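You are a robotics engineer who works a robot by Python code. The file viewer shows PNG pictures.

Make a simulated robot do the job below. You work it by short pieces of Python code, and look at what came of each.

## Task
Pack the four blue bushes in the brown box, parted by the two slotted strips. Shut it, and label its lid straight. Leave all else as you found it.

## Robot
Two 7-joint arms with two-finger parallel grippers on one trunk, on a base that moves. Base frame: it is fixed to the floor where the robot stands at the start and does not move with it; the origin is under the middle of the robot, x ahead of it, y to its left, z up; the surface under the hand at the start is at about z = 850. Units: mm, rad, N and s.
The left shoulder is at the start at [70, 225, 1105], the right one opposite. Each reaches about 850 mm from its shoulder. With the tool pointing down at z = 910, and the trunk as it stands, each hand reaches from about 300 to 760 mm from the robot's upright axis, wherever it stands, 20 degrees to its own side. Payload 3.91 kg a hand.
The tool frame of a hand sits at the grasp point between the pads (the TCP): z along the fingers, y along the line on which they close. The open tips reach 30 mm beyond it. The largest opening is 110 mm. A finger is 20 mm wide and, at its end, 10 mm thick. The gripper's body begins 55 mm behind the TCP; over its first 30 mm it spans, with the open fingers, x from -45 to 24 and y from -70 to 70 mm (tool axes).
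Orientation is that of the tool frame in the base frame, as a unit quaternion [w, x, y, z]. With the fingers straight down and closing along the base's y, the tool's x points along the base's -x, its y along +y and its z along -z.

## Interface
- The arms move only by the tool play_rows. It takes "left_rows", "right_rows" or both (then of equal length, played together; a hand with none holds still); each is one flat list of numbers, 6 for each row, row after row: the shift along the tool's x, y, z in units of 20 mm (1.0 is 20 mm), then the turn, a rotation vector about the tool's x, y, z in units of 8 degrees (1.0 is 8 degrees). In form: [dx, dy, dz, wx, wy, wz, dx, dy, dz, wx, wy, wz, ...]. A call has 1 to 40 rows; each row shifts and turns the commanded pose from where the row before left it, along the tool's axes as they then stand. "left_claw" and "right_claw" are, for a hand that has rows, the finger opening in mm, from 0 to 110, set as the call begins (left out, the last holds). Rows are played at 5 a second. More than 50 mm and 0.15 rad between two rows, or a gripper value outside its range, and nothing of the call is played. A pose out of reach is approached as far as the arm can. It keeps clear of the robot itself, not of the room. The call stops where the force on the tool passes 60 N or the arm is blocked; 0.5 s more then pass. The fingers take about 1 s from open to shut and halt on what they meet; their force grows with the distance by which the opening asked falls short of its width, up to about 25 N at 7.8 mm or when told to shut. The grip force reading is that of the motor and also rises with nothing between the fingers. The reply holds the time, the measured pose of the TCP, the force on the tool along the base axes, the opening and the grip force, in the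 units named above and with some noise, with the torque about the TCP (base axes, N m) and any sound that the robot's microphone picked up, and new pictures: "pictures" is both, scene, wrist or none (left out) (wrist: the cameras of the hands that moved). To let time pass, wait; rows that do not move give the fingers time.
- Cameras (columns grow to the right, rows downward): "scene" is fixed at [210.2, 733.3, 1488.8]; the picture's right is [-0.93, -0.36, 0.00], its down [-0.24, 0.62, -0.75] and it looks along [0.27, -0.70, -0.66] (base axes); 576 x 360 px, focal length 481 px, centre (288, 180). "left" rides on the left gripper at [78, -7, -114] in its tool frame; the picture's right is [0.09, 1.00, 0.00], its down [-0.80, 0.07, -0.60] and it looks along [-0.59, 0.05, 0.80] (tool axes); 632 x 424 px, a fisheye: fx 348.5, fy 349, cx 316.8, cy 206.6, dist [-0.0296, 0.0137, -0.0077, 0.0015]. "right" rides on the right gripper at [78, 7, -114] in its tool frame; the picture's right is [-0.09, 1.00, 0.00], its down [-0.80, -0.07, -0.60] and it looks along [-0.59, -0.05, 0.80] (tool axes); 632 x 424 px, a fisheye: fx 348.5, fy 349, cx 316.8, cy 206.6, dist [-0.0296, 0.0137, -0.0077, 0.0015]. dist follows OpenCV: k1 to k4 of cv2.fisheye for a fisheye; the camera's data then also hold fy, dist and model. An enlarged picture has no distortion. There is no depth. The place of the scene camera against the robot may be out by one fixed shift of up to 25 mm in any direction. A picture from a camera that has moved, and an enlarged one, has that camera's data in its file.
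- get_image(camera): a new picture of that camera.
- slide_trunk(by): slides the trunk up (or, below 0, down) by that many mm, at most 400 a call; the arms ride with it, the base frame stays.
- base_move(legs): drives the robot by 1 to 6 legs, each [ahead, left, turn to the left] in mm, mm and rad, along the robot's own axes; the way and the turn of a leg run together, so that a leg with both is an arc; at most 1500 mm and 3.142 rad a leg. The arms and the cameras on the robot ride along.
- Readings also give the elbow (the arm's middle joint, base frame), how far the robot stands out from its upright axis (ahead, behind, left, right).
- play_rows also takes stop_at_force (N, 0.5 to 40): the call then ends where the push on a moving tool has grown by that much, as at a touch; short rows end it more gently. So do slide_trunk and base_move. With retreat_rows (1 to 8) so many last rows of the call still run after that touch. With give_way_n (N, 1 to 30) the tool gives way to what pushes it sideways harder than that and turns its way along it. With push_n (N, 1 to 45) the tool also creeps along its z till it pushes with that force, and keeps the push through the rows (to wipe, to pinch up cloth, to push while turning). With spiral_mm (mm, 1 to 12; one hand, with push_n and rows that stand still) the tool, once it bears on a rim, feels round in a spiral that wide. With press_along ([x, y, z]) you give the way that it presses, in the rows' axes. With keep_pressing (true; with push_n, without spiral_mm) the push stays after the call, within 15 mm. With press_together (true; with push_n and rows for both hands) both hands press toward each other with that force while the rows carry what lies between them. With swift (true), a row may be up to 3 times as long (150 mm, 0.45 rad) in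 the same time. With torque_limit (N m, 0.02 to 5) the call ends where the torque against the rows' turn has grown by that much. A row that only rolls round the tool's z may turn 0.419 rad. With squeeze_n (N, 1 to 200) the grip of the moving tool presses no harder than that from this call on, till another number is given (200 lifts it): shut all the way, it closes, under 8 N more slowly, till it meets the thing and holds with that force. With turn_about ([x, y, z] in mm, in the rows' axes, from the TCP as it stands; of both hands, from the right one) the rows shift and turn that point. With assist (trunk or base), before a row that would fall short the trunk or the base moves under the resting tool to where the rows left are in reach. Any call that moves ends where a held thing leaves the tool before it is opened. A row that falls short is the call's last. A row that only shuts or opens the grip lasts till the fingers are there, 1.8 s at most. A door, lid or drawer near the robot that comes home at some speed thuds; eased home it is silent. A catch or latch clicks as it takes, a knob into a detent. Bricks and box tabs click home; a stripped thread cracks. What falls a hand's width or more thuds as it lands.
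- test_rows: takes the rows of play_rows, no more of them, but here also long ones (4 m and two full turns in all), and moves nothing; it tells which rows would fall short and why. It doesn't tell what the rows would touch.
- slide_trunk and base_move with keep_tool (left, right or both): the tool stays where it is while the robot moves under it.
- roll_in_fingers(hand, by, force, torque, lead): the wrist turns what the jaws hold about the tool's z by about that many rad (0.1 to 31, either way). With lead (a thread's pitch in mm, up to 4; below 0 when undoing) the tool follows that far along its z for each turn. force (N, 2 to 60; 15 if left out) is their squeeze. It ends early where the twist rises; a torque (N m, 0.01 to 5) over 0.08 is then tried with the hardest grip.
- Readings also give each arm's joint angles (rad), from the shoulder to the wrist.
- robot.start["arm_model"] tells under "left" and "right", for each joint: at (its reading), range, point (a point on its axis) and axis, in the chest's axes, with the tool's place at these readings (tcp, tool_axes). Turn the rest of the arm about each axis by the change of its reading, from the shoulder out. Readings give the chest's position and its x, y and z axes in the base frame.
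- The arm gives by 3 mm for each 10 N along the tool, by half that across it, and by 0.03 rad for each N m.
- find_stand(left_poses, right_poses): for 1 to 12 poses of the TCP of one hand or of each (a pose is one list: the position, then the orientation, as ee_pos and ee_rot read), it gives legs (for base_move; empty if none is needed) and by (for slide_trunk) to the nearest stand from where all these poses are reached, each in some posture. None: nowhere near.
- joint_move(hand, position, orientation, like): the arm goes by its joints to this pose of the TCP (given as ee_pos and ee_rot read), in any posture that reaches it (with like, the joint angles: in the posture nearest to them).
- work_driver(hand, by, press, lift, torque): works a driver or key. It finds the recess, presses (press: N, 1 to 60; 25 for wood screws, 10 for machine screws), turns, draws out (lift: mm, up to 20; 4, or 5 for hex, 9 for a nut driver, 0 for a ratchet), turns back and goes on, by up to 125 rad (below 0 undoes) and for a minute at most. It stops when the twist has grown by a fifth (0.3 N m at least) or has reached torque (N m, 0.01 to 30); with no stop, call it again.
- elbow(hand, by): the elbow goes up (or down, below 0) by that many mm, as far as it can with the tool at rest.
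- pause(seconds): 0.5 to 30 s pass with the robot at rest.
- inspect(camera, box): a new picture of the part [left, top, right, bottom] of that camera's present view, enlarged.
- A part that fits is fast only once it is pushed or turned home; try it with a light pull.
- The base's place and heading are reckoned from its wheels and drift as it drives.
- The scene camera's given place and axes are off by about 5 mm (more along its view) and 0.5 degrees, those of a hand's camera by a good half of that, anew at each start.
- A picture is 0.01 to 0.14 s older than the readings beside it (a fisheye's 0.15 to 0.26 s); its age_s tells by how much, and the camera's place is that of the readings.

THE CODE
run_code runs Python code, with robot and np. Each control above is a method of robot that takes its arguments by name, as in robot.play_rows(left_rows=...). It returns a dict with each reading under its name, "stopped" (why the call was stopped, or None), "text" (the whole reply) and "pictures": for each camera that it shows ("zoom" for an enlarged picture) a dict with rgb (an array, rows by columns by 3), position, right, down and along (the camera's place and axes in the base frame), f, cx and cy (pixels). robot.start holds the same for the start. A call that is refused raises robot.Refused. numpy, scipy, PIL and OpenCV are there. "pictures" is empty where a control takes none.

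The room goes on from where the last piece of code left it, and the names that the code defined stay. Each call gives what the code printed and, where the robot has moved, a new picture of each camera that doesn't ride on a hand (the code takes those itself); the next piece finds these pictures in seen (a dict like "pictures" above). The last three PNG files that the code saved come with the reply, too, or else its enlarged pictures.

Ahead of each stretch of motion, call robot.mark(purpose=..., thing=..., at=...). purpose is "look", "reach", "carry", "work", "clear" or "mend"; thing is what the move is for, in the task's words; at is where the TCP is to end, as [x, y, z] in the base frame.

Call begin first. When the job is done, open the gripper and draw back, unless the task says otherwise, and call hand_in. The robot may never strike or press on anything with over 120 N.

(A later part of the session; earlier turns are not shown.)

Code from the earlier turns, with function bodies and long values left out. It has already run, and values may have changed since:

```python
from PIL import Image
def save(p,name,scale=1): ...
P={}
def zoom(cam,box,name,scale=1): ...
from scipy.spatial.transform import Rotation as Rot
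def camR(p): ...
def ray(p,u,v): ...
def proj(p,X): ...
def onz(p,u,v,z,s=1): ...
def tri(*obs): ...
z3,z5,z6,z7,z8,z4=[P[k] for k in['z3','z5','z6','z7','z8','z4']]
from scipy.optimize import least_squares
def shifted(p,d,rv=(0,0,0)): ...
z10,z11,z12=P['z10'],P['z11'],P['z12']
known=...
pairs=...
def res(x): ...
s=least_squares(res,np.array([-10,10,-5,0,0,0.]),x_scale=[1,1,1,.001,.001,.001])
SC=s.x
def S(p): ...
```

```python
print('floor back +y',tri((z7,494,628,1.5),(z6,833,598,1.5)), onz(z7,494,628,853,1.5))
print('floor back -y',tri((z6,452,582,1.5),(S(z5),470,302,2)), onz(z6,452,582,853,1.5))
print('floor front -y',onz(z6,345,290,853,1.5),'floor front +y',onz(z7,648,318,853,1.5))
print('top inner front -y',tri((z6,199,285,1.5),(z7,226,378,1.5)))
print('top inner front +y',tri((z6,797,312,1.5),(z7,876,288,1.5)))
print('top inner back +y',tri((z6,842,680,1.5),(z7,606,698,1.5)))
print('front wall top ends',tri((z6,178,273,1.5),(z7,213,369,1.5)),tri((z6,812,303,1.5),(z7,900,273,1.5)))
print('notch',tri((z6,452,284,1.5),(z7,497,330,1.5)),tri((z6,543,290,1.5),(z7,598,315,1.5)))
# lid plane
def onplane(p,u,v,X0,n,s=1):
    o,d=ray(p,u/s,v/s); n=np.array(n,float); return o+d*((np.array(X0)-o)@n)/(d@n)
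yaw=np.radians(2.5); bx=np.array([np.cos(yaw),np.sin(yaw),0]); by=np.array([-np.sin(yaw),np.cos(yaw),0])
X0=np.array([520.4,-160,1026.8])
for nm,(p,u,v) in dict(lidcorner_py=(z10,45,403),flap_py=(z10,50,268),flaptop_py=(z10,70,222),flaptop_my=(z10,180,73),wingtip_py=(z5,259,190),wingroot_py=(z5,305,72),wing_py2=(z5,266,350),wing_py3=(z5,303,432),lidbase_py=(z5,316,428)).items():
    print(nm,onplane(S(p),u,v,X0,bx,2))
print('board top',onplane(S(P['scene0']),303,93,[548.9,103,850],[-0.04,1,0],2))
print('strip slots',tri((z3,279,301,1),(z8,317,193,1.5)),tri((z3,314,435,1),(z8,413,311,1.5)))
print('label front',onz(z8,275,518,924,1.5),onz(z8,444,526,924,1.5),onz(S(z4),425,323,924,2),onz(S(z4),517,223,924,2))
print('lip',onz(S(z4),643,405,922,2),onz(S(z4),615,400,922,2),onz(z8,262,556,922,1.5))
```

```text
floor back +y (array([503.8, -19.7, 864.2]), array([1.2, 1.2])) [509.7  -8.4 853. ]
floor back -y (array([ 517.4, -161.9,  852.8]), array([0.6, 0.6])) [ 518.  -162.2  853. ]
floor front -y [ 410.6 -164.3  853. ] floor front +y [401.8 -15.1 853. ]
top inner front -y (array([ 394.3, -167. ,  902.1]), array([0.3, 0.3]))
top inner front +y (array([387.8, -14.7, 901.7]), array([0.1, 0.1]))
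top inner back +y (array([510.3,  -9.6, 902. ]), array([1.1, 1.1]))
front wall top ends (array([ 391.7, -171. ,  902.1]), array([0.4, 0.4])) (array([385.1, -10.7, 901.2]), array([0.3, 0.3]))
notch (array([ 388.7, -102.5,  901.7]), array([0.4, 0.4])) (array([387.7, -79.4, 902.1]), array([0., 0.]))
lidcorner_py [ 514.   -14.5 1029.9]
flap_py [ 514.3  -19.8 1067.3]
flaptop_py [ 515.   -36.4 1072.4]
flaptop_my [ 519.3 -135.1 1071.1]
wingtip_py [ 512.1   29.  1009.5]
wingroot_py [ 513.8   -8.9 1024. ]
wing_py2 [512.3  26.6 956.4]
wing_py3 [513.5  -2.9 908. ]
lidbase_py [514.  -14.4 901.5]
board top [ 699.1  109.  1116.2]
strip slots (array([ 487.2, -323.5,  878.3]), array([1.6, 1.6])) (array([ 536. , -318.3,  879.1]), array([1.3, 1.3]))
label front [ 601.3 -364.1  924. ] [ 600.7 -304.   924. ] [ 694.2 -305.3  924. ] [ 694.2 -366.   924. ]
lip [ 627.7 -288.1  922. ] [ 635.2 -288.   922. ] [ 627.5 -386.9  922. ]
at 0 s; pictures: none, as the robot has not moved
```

```python
AM=robot.start['arm_model']
def q2R(q): return Rot.from_quat([q[1],q[2],q[3],q[0]]).as_matrix()
def R2q(R):
    x,y,z,w=Rot.from_matrix(R).as_quat(); return [float(w),float(x),float(y),float(z)]
def rv(v): return Rot.from_rotvec(v).as_matrix()
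CH={'p':np.array(robot.start['chest position']),'R':np.array(robot.start['chest axes']).T}
def fk(h,q,ch=None,full=False):
    ch=ch or CH; m=AM[h]; R=np.eye(3); t=np.zeros(3); pts=[];axs=[]
    for i in range(7):
        a=np.array(m['axis'][i]);a=a/np.linalg.norm(a); p=np.array(m['point'][i])
        pts.append(R@p+t); axs.append(R@a)
        Ri=rv(a*(q[i]-m['at'][i])); t=R@(p-Ri@p)+t; R=R@Ri
    tcp=R@np.array(m['tcp'])+t; Rt=R@np.array(m['tool_axes']).T
    P_=ch['R']@tcp+ch['p']; R_=ch['R']@Rt
    if full: return P_,R_,np.array([ch['R']@p+ch['p'] for p in pts]),np.array([ch['R']@a for a in axs])
    return P_,R_
def ik(h,p,R,q0,ch=None,it=60,center=0.0):
    q=np.array(q0,float); rg=np.array(AM[h]['range'])
    for _ in range(it):
        P_,R_,pts,axs=fk(h,q,ch,True)
        e=np.r_[(p-P_)/300,Rot.from_matrix(R@R_.T).as_rotvec()]
        if np.abs(e).max()<2e-4 and center==0: break
        J=np.array([np.r_[np.cross(a,P_-c)/300,a] for a,c in zip(axs,pts)]).T
        act=np.ones(7)
        for k in range(3):
            Ja=J*act; Ji=Ja.T@np.linalg.inv(Ja@Ja.T+1e-4*np.eye(6)); dq=Ji@e
            if center: 
                u=(q-rg.mean(1))/(np.diff(rg).ravel()/2); dq+=(np.diag(act)-Ji@Ja)@(-center*u**5)
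            bad=((q<=rg[:,0]+1e-6)&(dq<0))|((q>=rg[:,1]-1e-6)&(dq>0))
            if not bad.any(): break
            act[bad]=0
        n=np.abs(dq).max()
        if n>0.3: dq*=0.3/n
        q=np.clip(q+dq,rg[:,0],rg[:,1])
    P_,R_=fk(h,q,ch)
    return q,np.linalg.norm(p-P_),np.linalg.norm(Rot.from_matrix(R@R_.T).as_rotvec())
for h in['left','right']:
    o=fk(h,robot.start[h+'_joint angles'],full=True); print(o[0],robot.start[h+'_ee_pos'],o[2])
def frame(z,x):
    z=np.array(z,float);z/=np.linalg.norm(z);x=np.array(x,float);x=x-z*(x@z);x/=np.linalg.norm(x)
    return np.array([x,np.cross(z,x),z]).T
def allik(h,p,R,ch=None,n=40):
    rg=np.array(AM[h]['range']); out=[]; rs=np.random.RandomState(0)
    for i in range(n):
        q,e,a=ik(h,np.array(p,float),R,rs.uniform(rg[:,0],rg[:,1]),ch,it=80)
        if e<1 and a<0.01:
            q,e,a=ik(h,np.array(p,float),R,q,ch,it=60,center=0.2)
            if e<2 and a<0.02 and all(np.abs(q-o).max()>0.3 for o in out): out.append(q)
    return out
np.set_printoptions(precision=2,suppress=True)
for nm,R in dict(cam_back=frame([0,0,-1],[-1,0,0]),cam_left=frame([0,0,-1],[0,1,0]),cam_right=frame([0,0,-1],[0,-1,0])).items():
    print(nm)
    for q in allik('left',[420,-90,900],R): print('  ',q,fk('left',q,full=True)[2][3])
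print(robot.find_stand(left_poses=[[490,-351,900]+R2q(frame([0,0,-1],[0,-1,0]))])['text'])
```

```text
[ 367.5   62.  1050.1] [370.2, 59.3, 1047.8] [[  70.1  156.6 1105.3]
 [  70.1  226.6 1105.3]
 [  98.1  255.5 1185.9]
 [ 176.   307.4 1374.9]
 [ 306.5   70.1 1283.8]
 [ 367.    61.8 1240.1]
 [ 367.1   61.9 1185.1]]
[ 409.3 -301.3 1009.5] [411.7, -303.5, 1007.3] [[  70.1 -153.4 1105.3]
 [  70.1 -223.4 1105.3]
 [  85.3 -286.  1168.2]
 [ 139.5 -426.1 1316.1]
 [ 371.2 -270.  1256.3]
 [ 408.9 -301.2 1199.5]
 [ 409.  -301.3 1144.5]]
cam_back
   [ 2.33 -0.19 -2.2   1.63 -0.73  0.7  -2.82] [ 289.01  152.77 1297.78]
cam_left
   [ 2.09 -0.09 -1.94  1.55 -1.15  0.52  1.66] [ 332.06  179.68 1245.3 ]
cam_right
   [ 2.1  -0.1  -1.96  1.56 -1.13  0.53 -1.47] [ 329.73  178.41 1249.16]
legs: [[75.0, -225.0, 0.0]]
by: 0.0
at 0 s; pictures: scene
```

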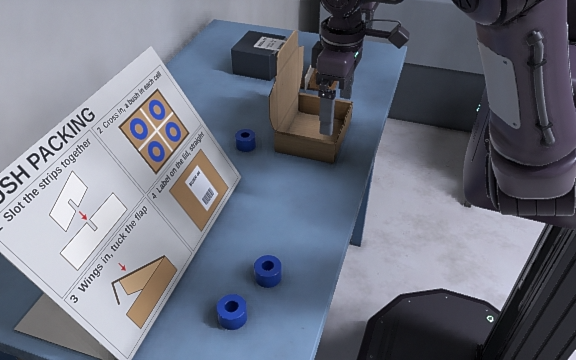

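```python
print('floor pts',[onz(S(P['scene0']),u,v,0) for u,v in[(392,119),(470,131),(356,245),(440,290),(362,335)]])
def chat(dx,dy,dz=0): return {'p':CH['p']+np.array([dx,dy,dz]),'R':CH['R']}
def lean(toward,ang,camx):
    # hand body leans toward horizontal dir 'toward' by ang deg; camera side near camx
    t=np.array(toward,float);t/=np.linalg.norm(t);a=np.radians(ang)
    return frame(-np.sin(a)*t+np.array([0,0,-np.cos(a)]),camx)
def margin(h,q):
    rg=np.array(AM[h]['range']); return np.minimum(q-rg[:,0],rg[:,1]-q).min()
keys={'L stripA lean20':('left',[485,-295,900],lean([0,1,0],20,[0,-1,0])),
'L stripA vert':('left',[490,-351,900],lean([0,1,0],0,[0,-1,0])),
'L box camfar':('left',[422,-90,900],lean([-1,0,0],20,[1,0,0])),
'L box camback':('left',[422,-90,900],lean([-1,0,0],0,[-1,0,0])),
'L rear camback':('left',[480,-50,900],lean([-1,0,0],20,[-1,0,0])),
'L rear camfar':('left',[480,-50,900],lean([-1,0,0],35,[1,0,0])),
'L bush2':('left',[424,402,900],lean([-1,-1,0],20,[1,1,0])),
'L bush3':('left',[580,6,900],lean([-1,0,0],0,[1,0,0])),
'R stripB':('right',[544,-390,885],lean([0,-1,0],55,[0,1,0])),
}
for b in[(0,-130,0),(40,-200,0)]:
    print('base',b)
    for k,(h,p,R) in keys.items():
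        sol=allik(h,p,R,chat(*b),n=14)
        print(' ',k,[(q,round(margin(h,q),2)) for q in sol])
```

```text
floor pts [array([  422.23, -1476.  ,     0.  ]), array([   13.58, -1513.97,     0.  ]), array([ 382.4 , -537.17,    0.  ]), array([  33.18, -435.55,   -0.  ]), array([ 261.85, -151.68,    0.  ])]
base (0, -130, 0)
  L stripA lean20 [(array([ 1.85, -0.07, -1.82,  1.28, -1.03,  0.4 , -1.66]), np.float64(0.33))]
  L stripA vert []
  L box camfar [(array([ 2.15,  0.32, -1.97,  2.12, -1.18,  0.03,  0.18]), np.float64(0.29))]
  L box camback [(array([ 2.39,  0.16, -2.3 ,  1.94, -0.77,  0.57, -3.  ]), np.float64(0.0))]
  L rear camback [(array([ 2.49,  0.16, -2.46,  2.04, -0.65,  0.2 , -3.  ]), np.float64(0.0))]
  L rear camfar [(array([ 2.05,  0.47, -1.99,  2.13, -1.22, -0.35,  0.06]), np.float64(0.25)), (array([ 0.22,  0.01, -0.37,  2.19, -0.48, -1.85, -2.32]), np.float64(0.16))]
  L bush2 [(array([-0.02,  2.09, -0.26,  1.89, -0.99,  0.09, -0.4 ]), np.float64(0.47)), (array([ 2.06, -0.16,  1.9 ,  1.9 ,  0.98,  0.09,  0.58]), np.float64(0.24))]
  L bush3 [(array([ 2.  ,  0.29, -2.14,  1.27, -1.28,  0.52, -0.64]), np.float64(0.19))]
  R stripB [(array([-1.01,  2.27,  0.32,  1.43,  0.29,  1.1 , -1.78]), np.float64(0.14)), (array([ 1.75,  1.05, -2.  ,  1.36, -0.81,  1.02, -2.52]), np.float64(0.49))]
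base (40, -200, 0)
  L stripA lean20 [(array([ 1.88,  0.2 , -1.79,  1.66, -1.02,  0.31, -1.58]), np.float64(0.44))]
  L stripA vert [(array([ 2.06, -0.34, -2.02,  1.19, -1.15,  0.65, -1.57]), np.float64(0.06))]
  L box camfar [(array([-0.92,  2.57,  1.13,  2.38, -1.2 , -0.02,  0.17]), np.float64(0.0)), (array([ 2.18,  0.59, -1.98,  2.38, -1.24, -0.03,  0.17]), np.float64(0.14))]
  L box camback [(array([ 2.59,  0.28, -2.49,  2.2 , -0.62,  0.52, -3.  ]), np.float64(0.0))]
  L rear camback []
  L rear camfar [(array([ 2.05,  0.78, -1.97,  2.36, -1.28, -0.42, -0.03]), np.float64(0.15)), (array([-0.  , -0.04, -0.15,  2.41, -0.47, -1.83, -2.58]), np.float64(0.1)), (array([-0.82,  2.5 ,  0.87,  2.38, -1.04, -0.34,  0.04]), np.float64(0.07))]
  L bush2 [(array([ 0.21,  0.46,  0.7 ,  1.86,  0.47, -2.01,  2.77]), np.float64(0.0)), (array([ 0.24,  2.09, -0.59,  1.81, -0.93,  0.14, -0.61]), np.float64(0.48)), (array([2.06, 0.07, 1.84, 1.8 , 1.01, 0.1 , 0.43]), np.float64(0.46)), (array([ 0.48,  0.23,  1.  ,  1.86, -0.47, -2.01, -3.  ]), np.float64(0.0))]
  L bush3 [(array([-1.11,  2.57,  1.06,  1.52, -1.34,  0.39, -0.68]), np.float64(0.0)), (array([ 2.06,  0.56, -2.13,  1.53, -1.3 ,  0.42, -0.67]), np.float64(0.16))]
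  R stripB [(array([-0.9 ,  2.27,  0.31,  1.71,  0.17,  0.89, -1.83]), np.float64(0.25)), (array([ 1.53,  1.14, -1.68,  1.65, -0.84,  0.77, -2.39]), np.float64(0.61))]
at 0 s; pictures: none, as the robot has not moved
```

```python
import time
ST={}
def upd(r):
    for k,v in r.items():
        if k not in('pictures','text'): ST[k]=v
    if 'chest position' in r:
        CH['p']=np.array(r['chest position']); CH['R']=np.array(r['chest axes']).T
    return r
upd(robot.start)
def pose(h): return np.array(ST[h+'_ee_pos'],float),q2R(ST[h+'_ee_rot'])
def brief(r,hs=('left','right')):
    print('t',r.get('time_s'),'stopped',r.get('stopped'))
    for h in hs:
        if h+'_ee_pos' in r:
            p,R=pose(h)
            print(' ',h,p,'z',np.round(R[:,2],3),'x',np.round(R[:,0],3),'F',r[h+'_ft_force'],'T',r[h+'_ft_torque'],'open',r[h+'_opening'],r[h+'_finger_force'],'\n     q',np.array(r[h+'_joint angles']),'elb',r[h+'_elbow'])
    keys=('time_s','left_','right_','trunk travel','robot x','stands out','chest ')
    ex=[l for l in r['text'].split('\n') if not l.startswith(keys)]
    if ex: print('  >>',' | '.join(ex))
def interp(a,b,t):
    return a[0]+(b[0]-a[0])*t, rv(Rot.from_matrix(b[1]@a[1].T).as_rotvec()*t)@a[1]
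def pdist(a,b,v=45.,w=0.14):
    return max(np.linalg.norm(a[0]-b[0])/v, np.linalg.norm(Rot.from_matrix(b[1]@a[1].T).as_rotvec())/w)
def dense(wps,blend=0.4):
    # polyline with rounded corners
    wps=[(np.array(p,float),R) for p,R in wps]; out=[wps[0]]; cur=wps[0]
    for i in range(1,len(wps)):
        if i<len(wps)-1 and blend>0:
            d0=pdist(wps[i-1],wps[i]); d1=pdist(wps[i],wps[i+1]); r=blend*min(d0,d1)
            a=interp(wps[i],wps[i-1],r/max(d0,1e-9)); b=interp(wps[i],wps[i+1],r/max(d1,1e-9))
            out+=[interp(cur,a,t) for t in np.linspace(0,1,21)[1:]]
            out+=[interp(interp(a,wps[i],t),interp(wps[i],b,t),t) for t in np.linspace(0,1,13)[1:]]
            cur=b
        else:
            out+=[interp(cur,wps[i],t) for t in np.linspace(0,1,21)[1:]]; cur=wps[i]
    return out
def plen(D,v,w): return np.r_[0,np.cumsum([pdist(D[i],D[i+1],v,w) for i in range(len(D)-1)])]
def prof(n,ramp=2):
    vel=np.array([min(1,(i+1)/(ramp+1),(n-i)/(ramp+1)) for i in range(n)]); return np.cumsum(vel)/vel.sum(),vel.sum()
def nrows(L,ramp=2):
    n=1
    while prof(n,ramp)[1]<L: n+=1
    return n
def sample(D,n,v,w,ramp=2):
    s=plen(D,v,w); out=[]
    for f in prof(n,ramp)[0]:
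        x=f*s[-1]; i=min(max(np.searchsorted(s,x),1),len(D)-1)
        out.append(interp(D[i-1],D[i],(x-s[i-1])/max(s[i]-s[i-1],1e-12)))
    return out
def torows(start,seq):
    rows=[];p,R=start
    for p2,R2 in seq:
        rows+=list(R.T@(p2-p)/20)+list(Rot.from_matrix(R.T@R2).as_rotvec()/np.radians(8)); p,R=p2,R2
    return [float(x) for x in rows]
CMD={}
def start(h):
    m=pose(h)
    if h in CMD and np.linalg.norm(CMD[h][0]-m[0])<4 and pdist(CMD[h],m,1e9,0.03)<1 and USECMD: return CMD[h]
    return m
USECMD=True
def plan(v=45.,w=0.14,blend=0.4,n=None,ramp=2,starts=None,**hands):
    st={h:(starts[h] if starts else start(h)) for h in hands}
    Ds={h:dense([st[h]]+list(wp),blend) for h,wp in hands.items()}
    n=n or max(nrows(plen(D,v,w)[-1],ramp) for D in Ds.values())
    return {h:(st[h],sample(D,n,v,w,ramp)) for h,D in Ds.items()}
def test(pl):
    r=robot.test_rows(**{h+'_rows':torows(*x) for h,x in pl.items()}); print('TEST n=',len(list(pl.values())[0][1]),r['text']); return r
def sim(h,seq,q=None,ch=None,verbose=True,center=0.05):
    q=np.array(ST[h+'_joint angles'] if q is None else q,float); worst=(9,None); em=0; Q=[]
    for p,R in seq:
        q,e,a=ik(h,p,R,q,ch,it=6,center=center); q,e,a=ik(h,p,R,q,ch,it=15)
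        em=max(em,e+a*300); m=margin(h,q); Q.append(q)
        if m<worst[0]: worst=(m,q.copy())
    if verbose: print('sim',h,'maxerr %.1f'%em,'min margin %.2f'%worst[0],worst[1],'end',q)
    return np.array(Q),em,worst[0]
def play(pl,hold=0,show=True,**kw):
    args={h+'_rows':torows(*x)+[0.]*(6*hold) for h,x in pl.items()}
    r=upd(robot.play_rows(**args,**kw))
    for h,x in pl.items():
        if r['stopped'] is None and not any(k in kw for k in('push_n','give_way_n')): CMD[h]=x[1][-1]
        else: CMD.pop(h,None)
    if show:
        brief(r,list(pl))
        for h,x in pl.items():
            p,R=pose(h); print('  err',h,p-x[1][-1][0],np.round(np.degrees(Rot.from_matrix(R@x[1][-1][1].T).as_rotvec()),2))
    return r
def still(n=1,**kw):
    hs=[h for h in('left','right') if h+'_claw' in kw]
    r=upd(robot.play_rows(**{h+'_rows':[0.]*(6*n) for h in hs},**kw)); brief(r,hs); return r
def shot(c,name,scale=2):
    p=robot.get_image(camera=c)['pictures'][c]; P[name]=p; save(p,name+'.png',scale); return p
def zoom(cam,box,name,scale=1.5):
    r=robot.inspect(camera=cam,box=[int(b) for b in box]); p=r['pictures']['zoom']; P[name]=p; save(p,name+'.png',scale); return p
robot.mark(purpose='reach',thing='the two slotted strips',at=[370,-71,1048])
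r=upd(robot.base_move(legs=[[0,-130,0]])); print(r['text'])
shot('left','l1');shot('right','r1')
```

```text
time_s: 1.8
left_ee_pos: [371.1, -71.1, 1047.9]
left_ee_rot: [-0.001, 0.002, 1.0, 0.002]
left_ft_force: [-0.1, -0.2, -0.2]
left_ft_torque: [0.0, 0.0, -0.01]
left_opening: 110.1
left_finger_force: 0.1
left_joint angles: [2.806, 0.325, -2.199, 2.061, -0.867, 0.949, -3.005]
left_elbow: [174.9, 176.3, 1376.0]
right_ee_pos: [412.9, -434.0, 1007.0]
right_ee_rot: [-0.001, 0.001, 1.0, 0.003]
right_ft_force: [0.0, 0.7, 0.4]
right_ft_torque: [0.0, -0.05, 0.02]
right_opening: 109.9
right_finger_force: 0.1
right_joint angles: [-0.237, 2.372, 0.429, 2.04, -1.225, 0.712, 2.449]
right_elbow: [140.3, -559.1, 1315.3]
trunk travel left (down, up): [-600.0, 340.0]
robot x, y, heading: [-0.2, -129.9, -0.006]
stands out: [465.0, 265.0, 374.0, 511.0]
chest position: [3.8, -131.2, 1104.9]
chest axes: [[1.0, -0.0032, -0.0031], [0.0032, 1.0, 0.0021], [0.0031, -0.0021, 1.0]]
at 2 s; pictures: scene, l1.png, r1.png
```

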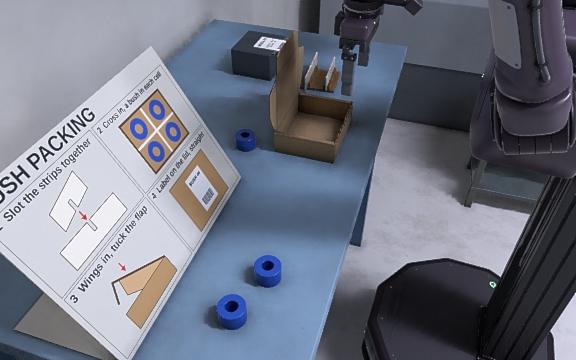

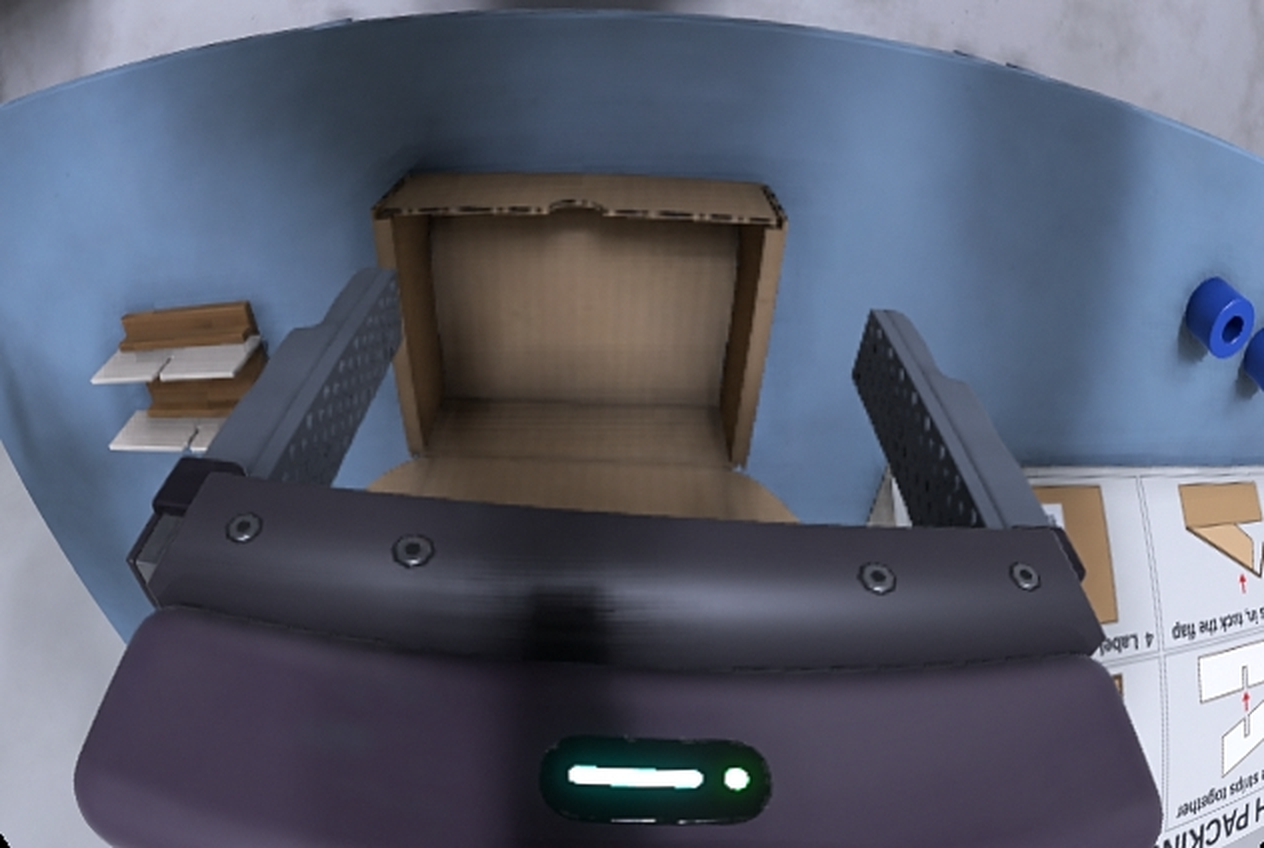

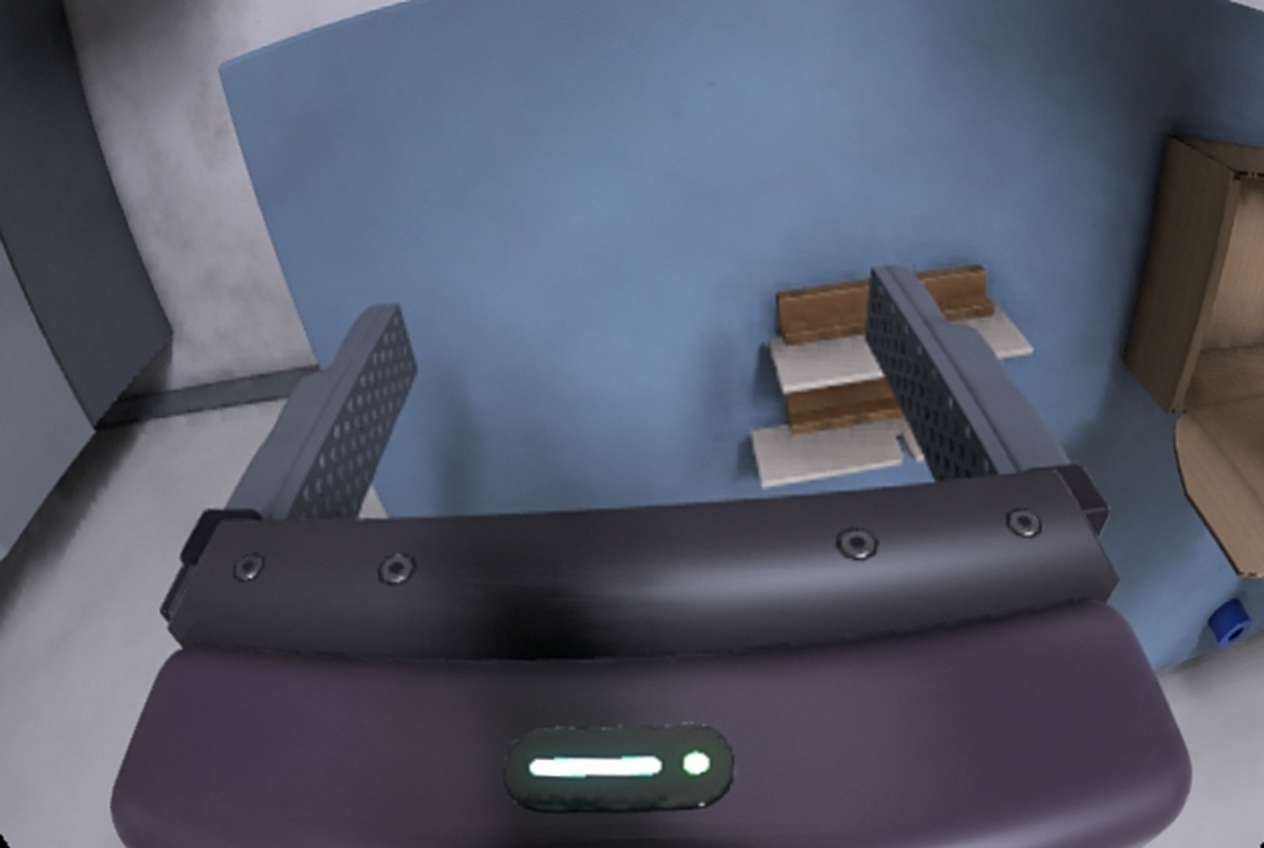

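```python
print(onz(P['r1'],1236,628,880,2))
zoom('right',[570,260,632,350],'z13')
zoom('right',[365,120,530,255],'z14')
zoom('left',[35,135,145,245],'z15')
```

```text
[820.15 110.09 880.  ]
at 2 s; pictures: z13.png, z14.png, z15.png
```

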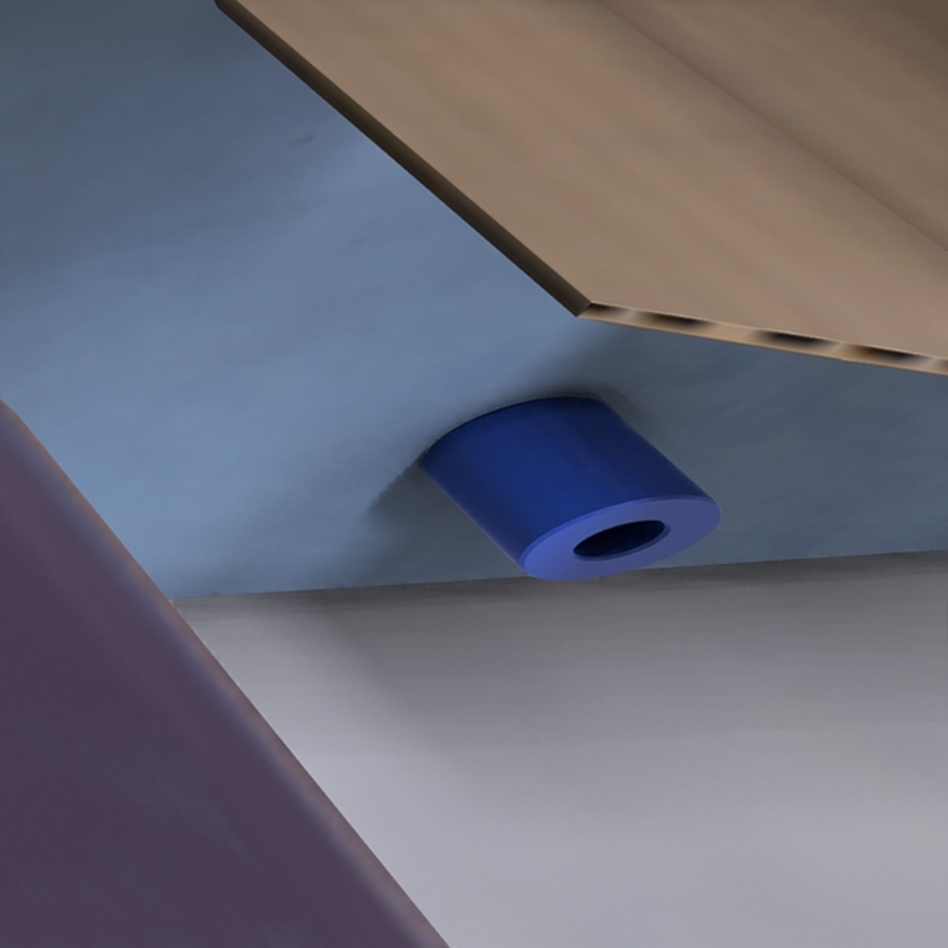

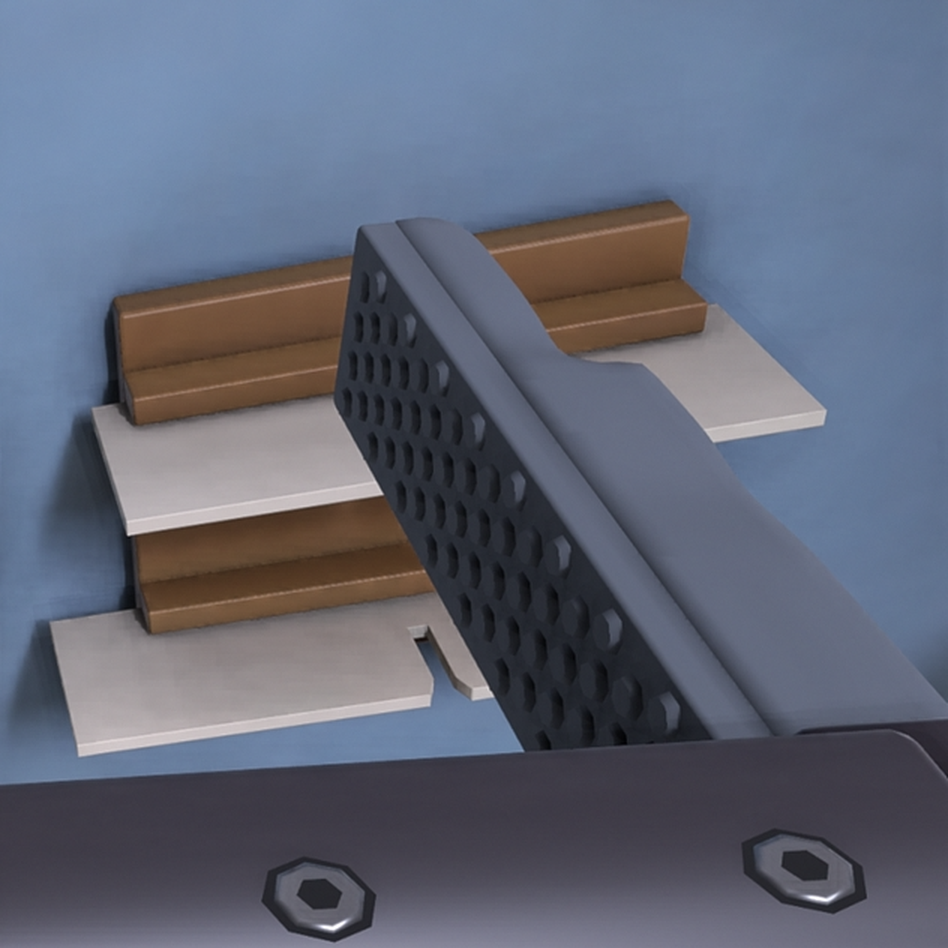

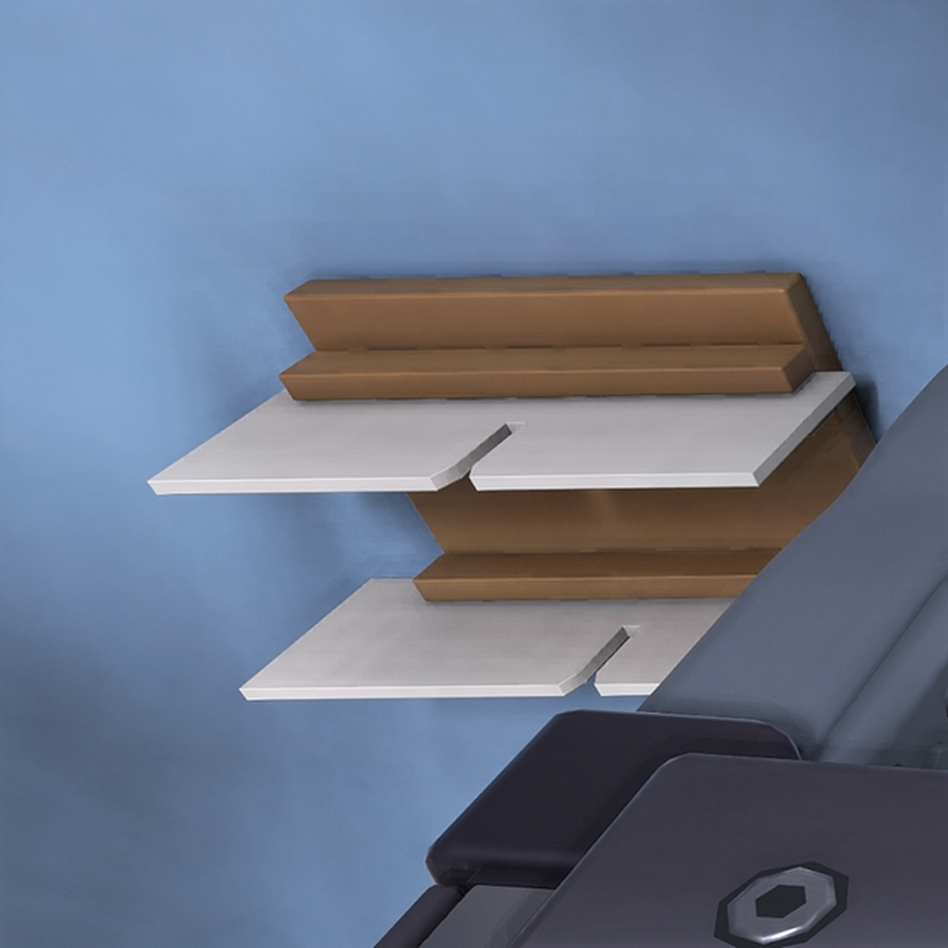

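```python
zoom('left',[175,55,405,275],'z16',2)
zoom('scene',[255,25,365,135],'z17',2)
zoom('right',[530,50,632,300],'z18',1.5)
```

```text
at 2 s; pictures: z16.png, z17.png, z18.png
```

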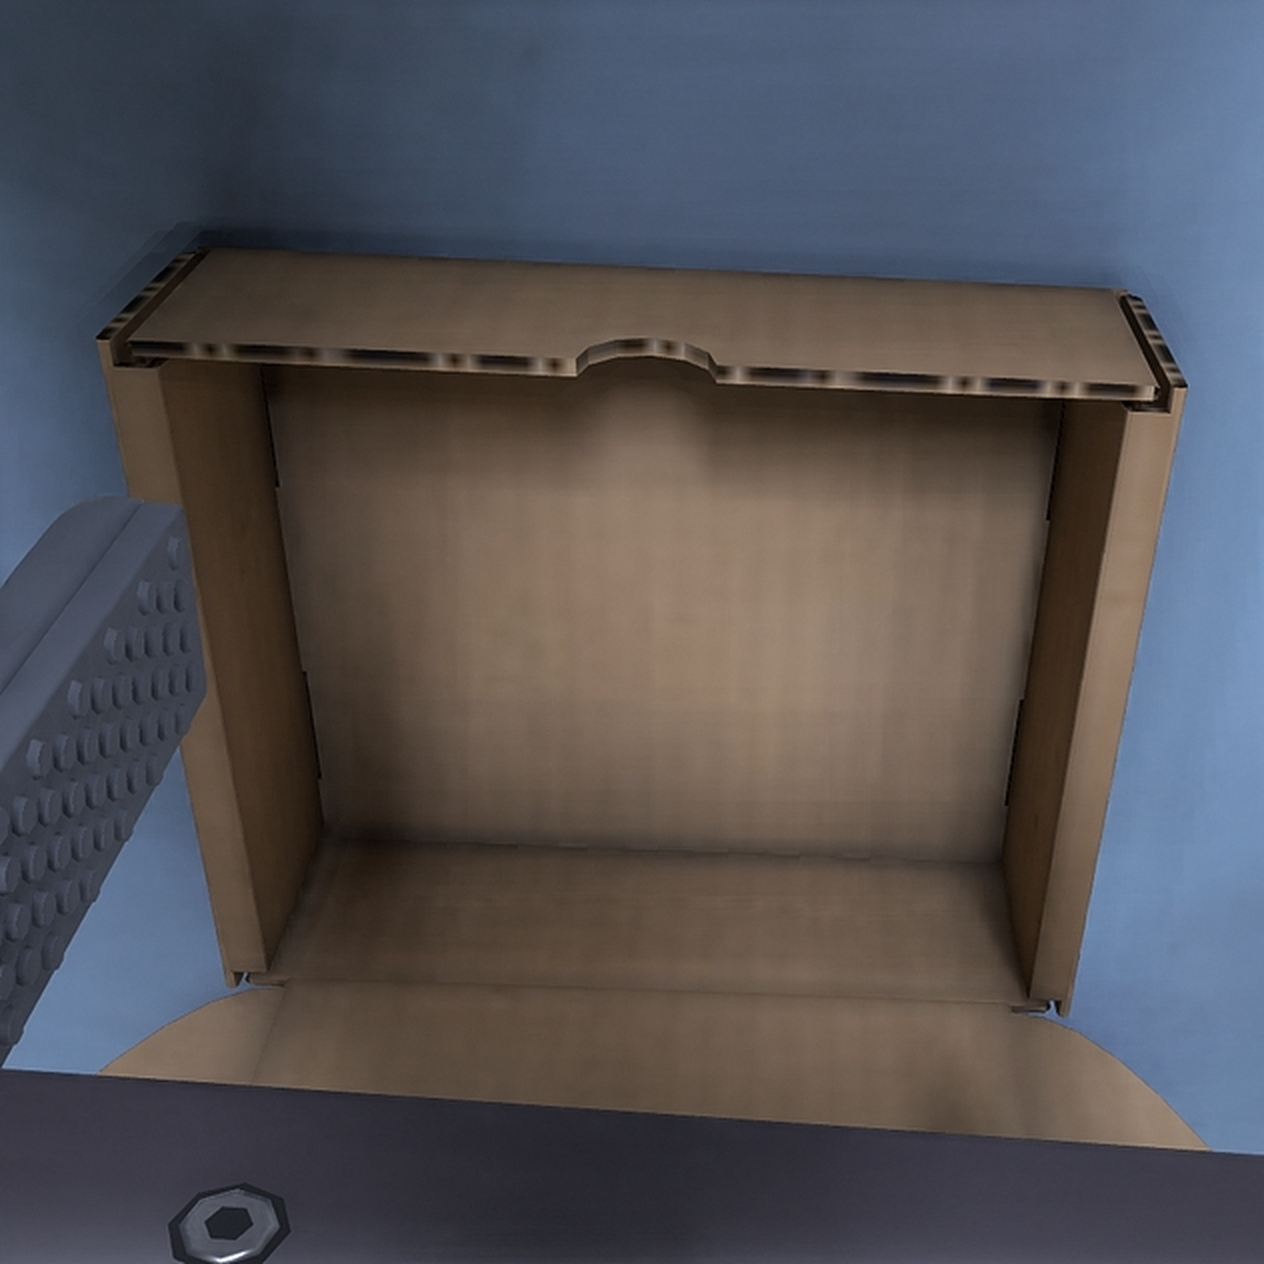

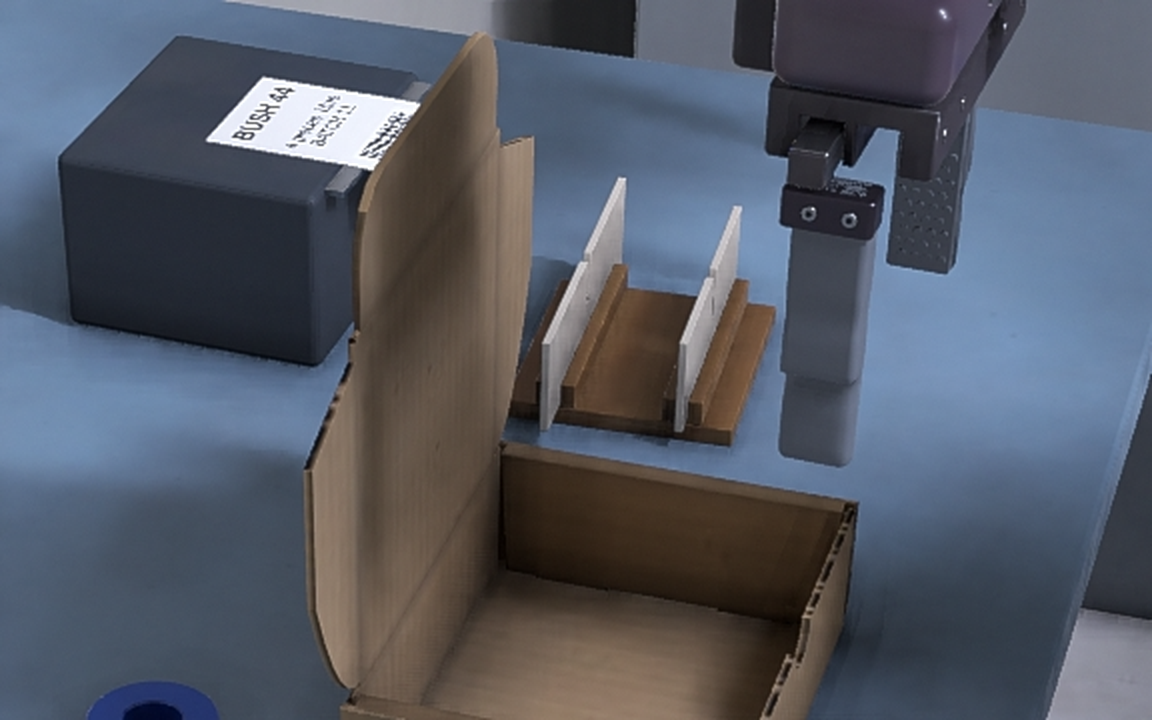

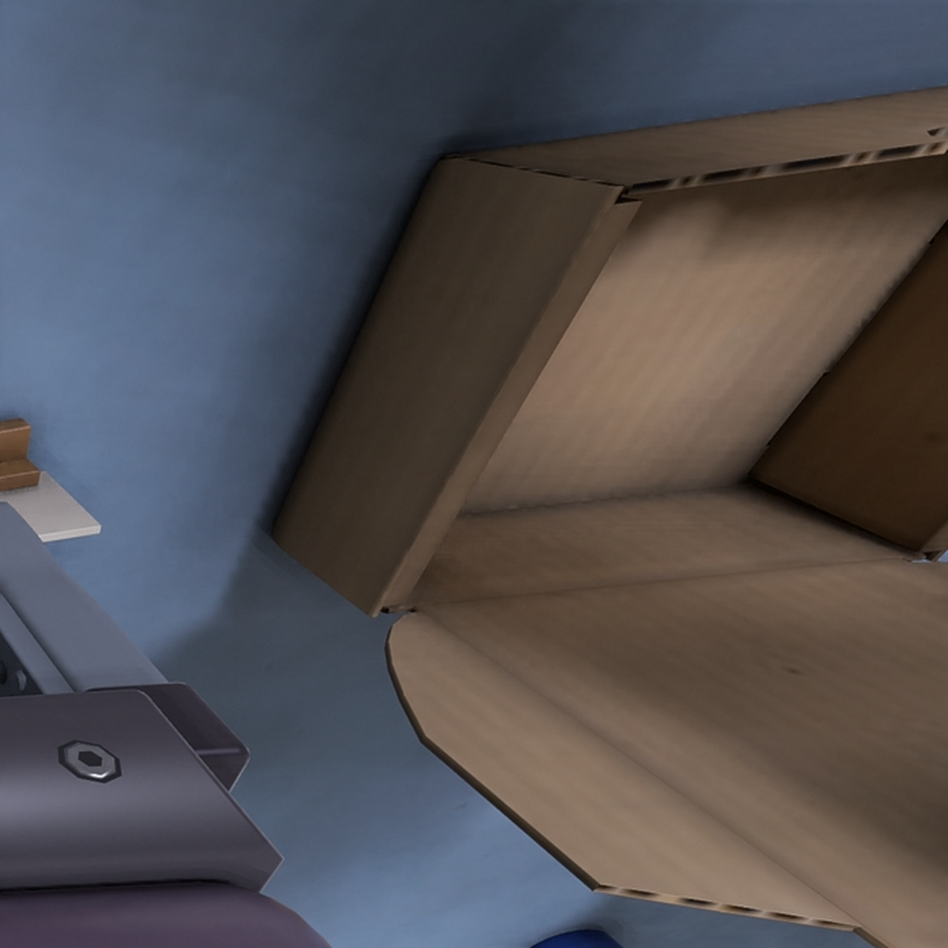

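```python
from PIL import ImageDraw
def overlay(p,name,pts=(),lines=(),scale=1.5):
    im=Image.fromarray(np.asarray(p['rgb']).astype(np.uint8)); im=im.resize((int(im.width*scale),int(im.height*scale)),Image.LANCZOS); d=ImageDraw.Draw(im)
    for L in lines:
        q=[]
        for a,b in zip(L[:-1],L[1:]):
            q+=[tuple(proj(p,np.array(a)+(np.array(b)-np.array(a))*t)*scale) for t in np.linspace(0,1,8)]
        d.line(q,fill=(255,255,0),width=1)
    for X in pts:
        u,v=proj(p,X)*scale; d.ellipse([u-3,v-3,u+3,v+3],outline=(255,0,0))
    im.save(name+'.png')
def fingerlines(h,op=None):
    p,R=pose(h); op=ST[h+'_opening'] if op is None else op
    return [[p+R@np.array([x,s*op/2,z]) for x,z in[(10,-40),(10,30),(-10,30),(-10,-40)]] for s in(1,-1)]
for h in['left','right']:
    pz=zoom(h,[160,110,480,270],'f_'+h); overlay(pz,'f_'+h,lines=fingerlines(h),scale=2.5)
z14,z15,z16,z17,z18=[P[k] for k in['z14','z15','z16','z17','z18']]
print('A top -y near',tri((z14,125,522,1.5),(z15,148,481,1.5)),'far',tri((z14,128,535,1.5),(z15,156,495,1.5)))
print('A top +y near',tri((z14,826,409,1.5),(z15,752,472,1.5)),'far',tri((z14,825,424,1.5),(z15,757,487,1.5)))
print('A bot +y near',tri((z14,716,305,1.5),(z15,849,373,1.5)))
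print('B top -y near',tri((z14,77,745,1.5),(z15,240,688,1.5)),'far',tri((z14,79,757,1.5),(z15,246,700,1.5)))
print('B bot -y near',tri((z14,50,622,1.5),(z15,370,579,1.5)))
print('B slot mouth -y',tri((z14,429,696,1.5),(z15,560,684,1.5)),'+y',tri((z14,472,688,1.5),(z15,594,684,1.5)))
print('B slot bottom',tri((z14,407,628,1.5),(z15,624,626,1.5)),tri((z14,427,625,1.5),(z15,639,626,1.5)))
print('A slot',[onplane(z15,u,v,[486,-323,896],[1,0.1,0],1.5) for u,v in[(432,477),(470,476),(507,423),(524,423),(474,463)]])
print('box ft -y',tri((z16,96,339,2),(z18,622,185,1.5)),'bt -y',tri((z16,226,988,2),(z18,374,616,1.5)),'bt in +y',tri((z16,1029,997,2),(z18,920,551,1.5)),'floor b +y',tri((z16,1003,863,2),(z18,748,480,1.5)))
print('bush4',onz(P['z13'],622,538,881,1.5))
```

```text
A top -y near (array([ 491.99, -381.91,  896.07]), array([0.13, 0.13])) far (array([ 494.57, -381.38,  896.55]), array([0.27, 0.27]))
A top +y near (array([ 480.31, -269.82,  896.46]), array([0.26, 0.26])) far (array([ 483.04, -269.45,  896.98]), array([0.42, 0.42]))
A bot +y near (array([ 480.42, -269.88,  859.16]), array([0.25, 0.25]))
B top -y near (array([ 542.68, -389.06,  895.82]), array([0.17, 0.17])) far (array([ 545.34, -388.72,  896.36]), array([0.2, 0.2]))
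B bot -y near (array([ 542.35, -388.94,  858.56]), array([0.29, 0.29]))
B slot mouth -y (array([ 536.63, -324.51,  895.63]), array([0.04, 0.04])) +y (array([ 535.29, -317.08,  896.14]), array([0.28, 0.28]))
B slot bottom (array([ 536.06, -322.58,  876.58]), array([0.27, 0.27])) (array([ 535.35, -319.01,  877.04]), array([0.31, 0.31]))
A slot [array([ 486.6 , -328.98,  896.5 ]), array([ 485.91, -322.06,  896.34]), array([ 486.45, -327.53,  877.18]), array([ 486.12, -324.18,  877.27]), array([ 486.13, -324.32,  891.78])]
box ft -y (array([ 391.  , -178.06,  903.45]), array([0.17, 0.17])) bt -y (array([ 521.34, -172.94,  902.69]), array([0.6, 0.6])) bt in +y (array([511.25, -12.4 , 901.98]), array([0.48, 0.48])) floor b +y (array([510.85, -12.85, 855.46]), array([1.1, 1.1]))
bush4 [829.77 115.74 881.  ]
at 2 s; pictures: f_left.png, f_right.png
```

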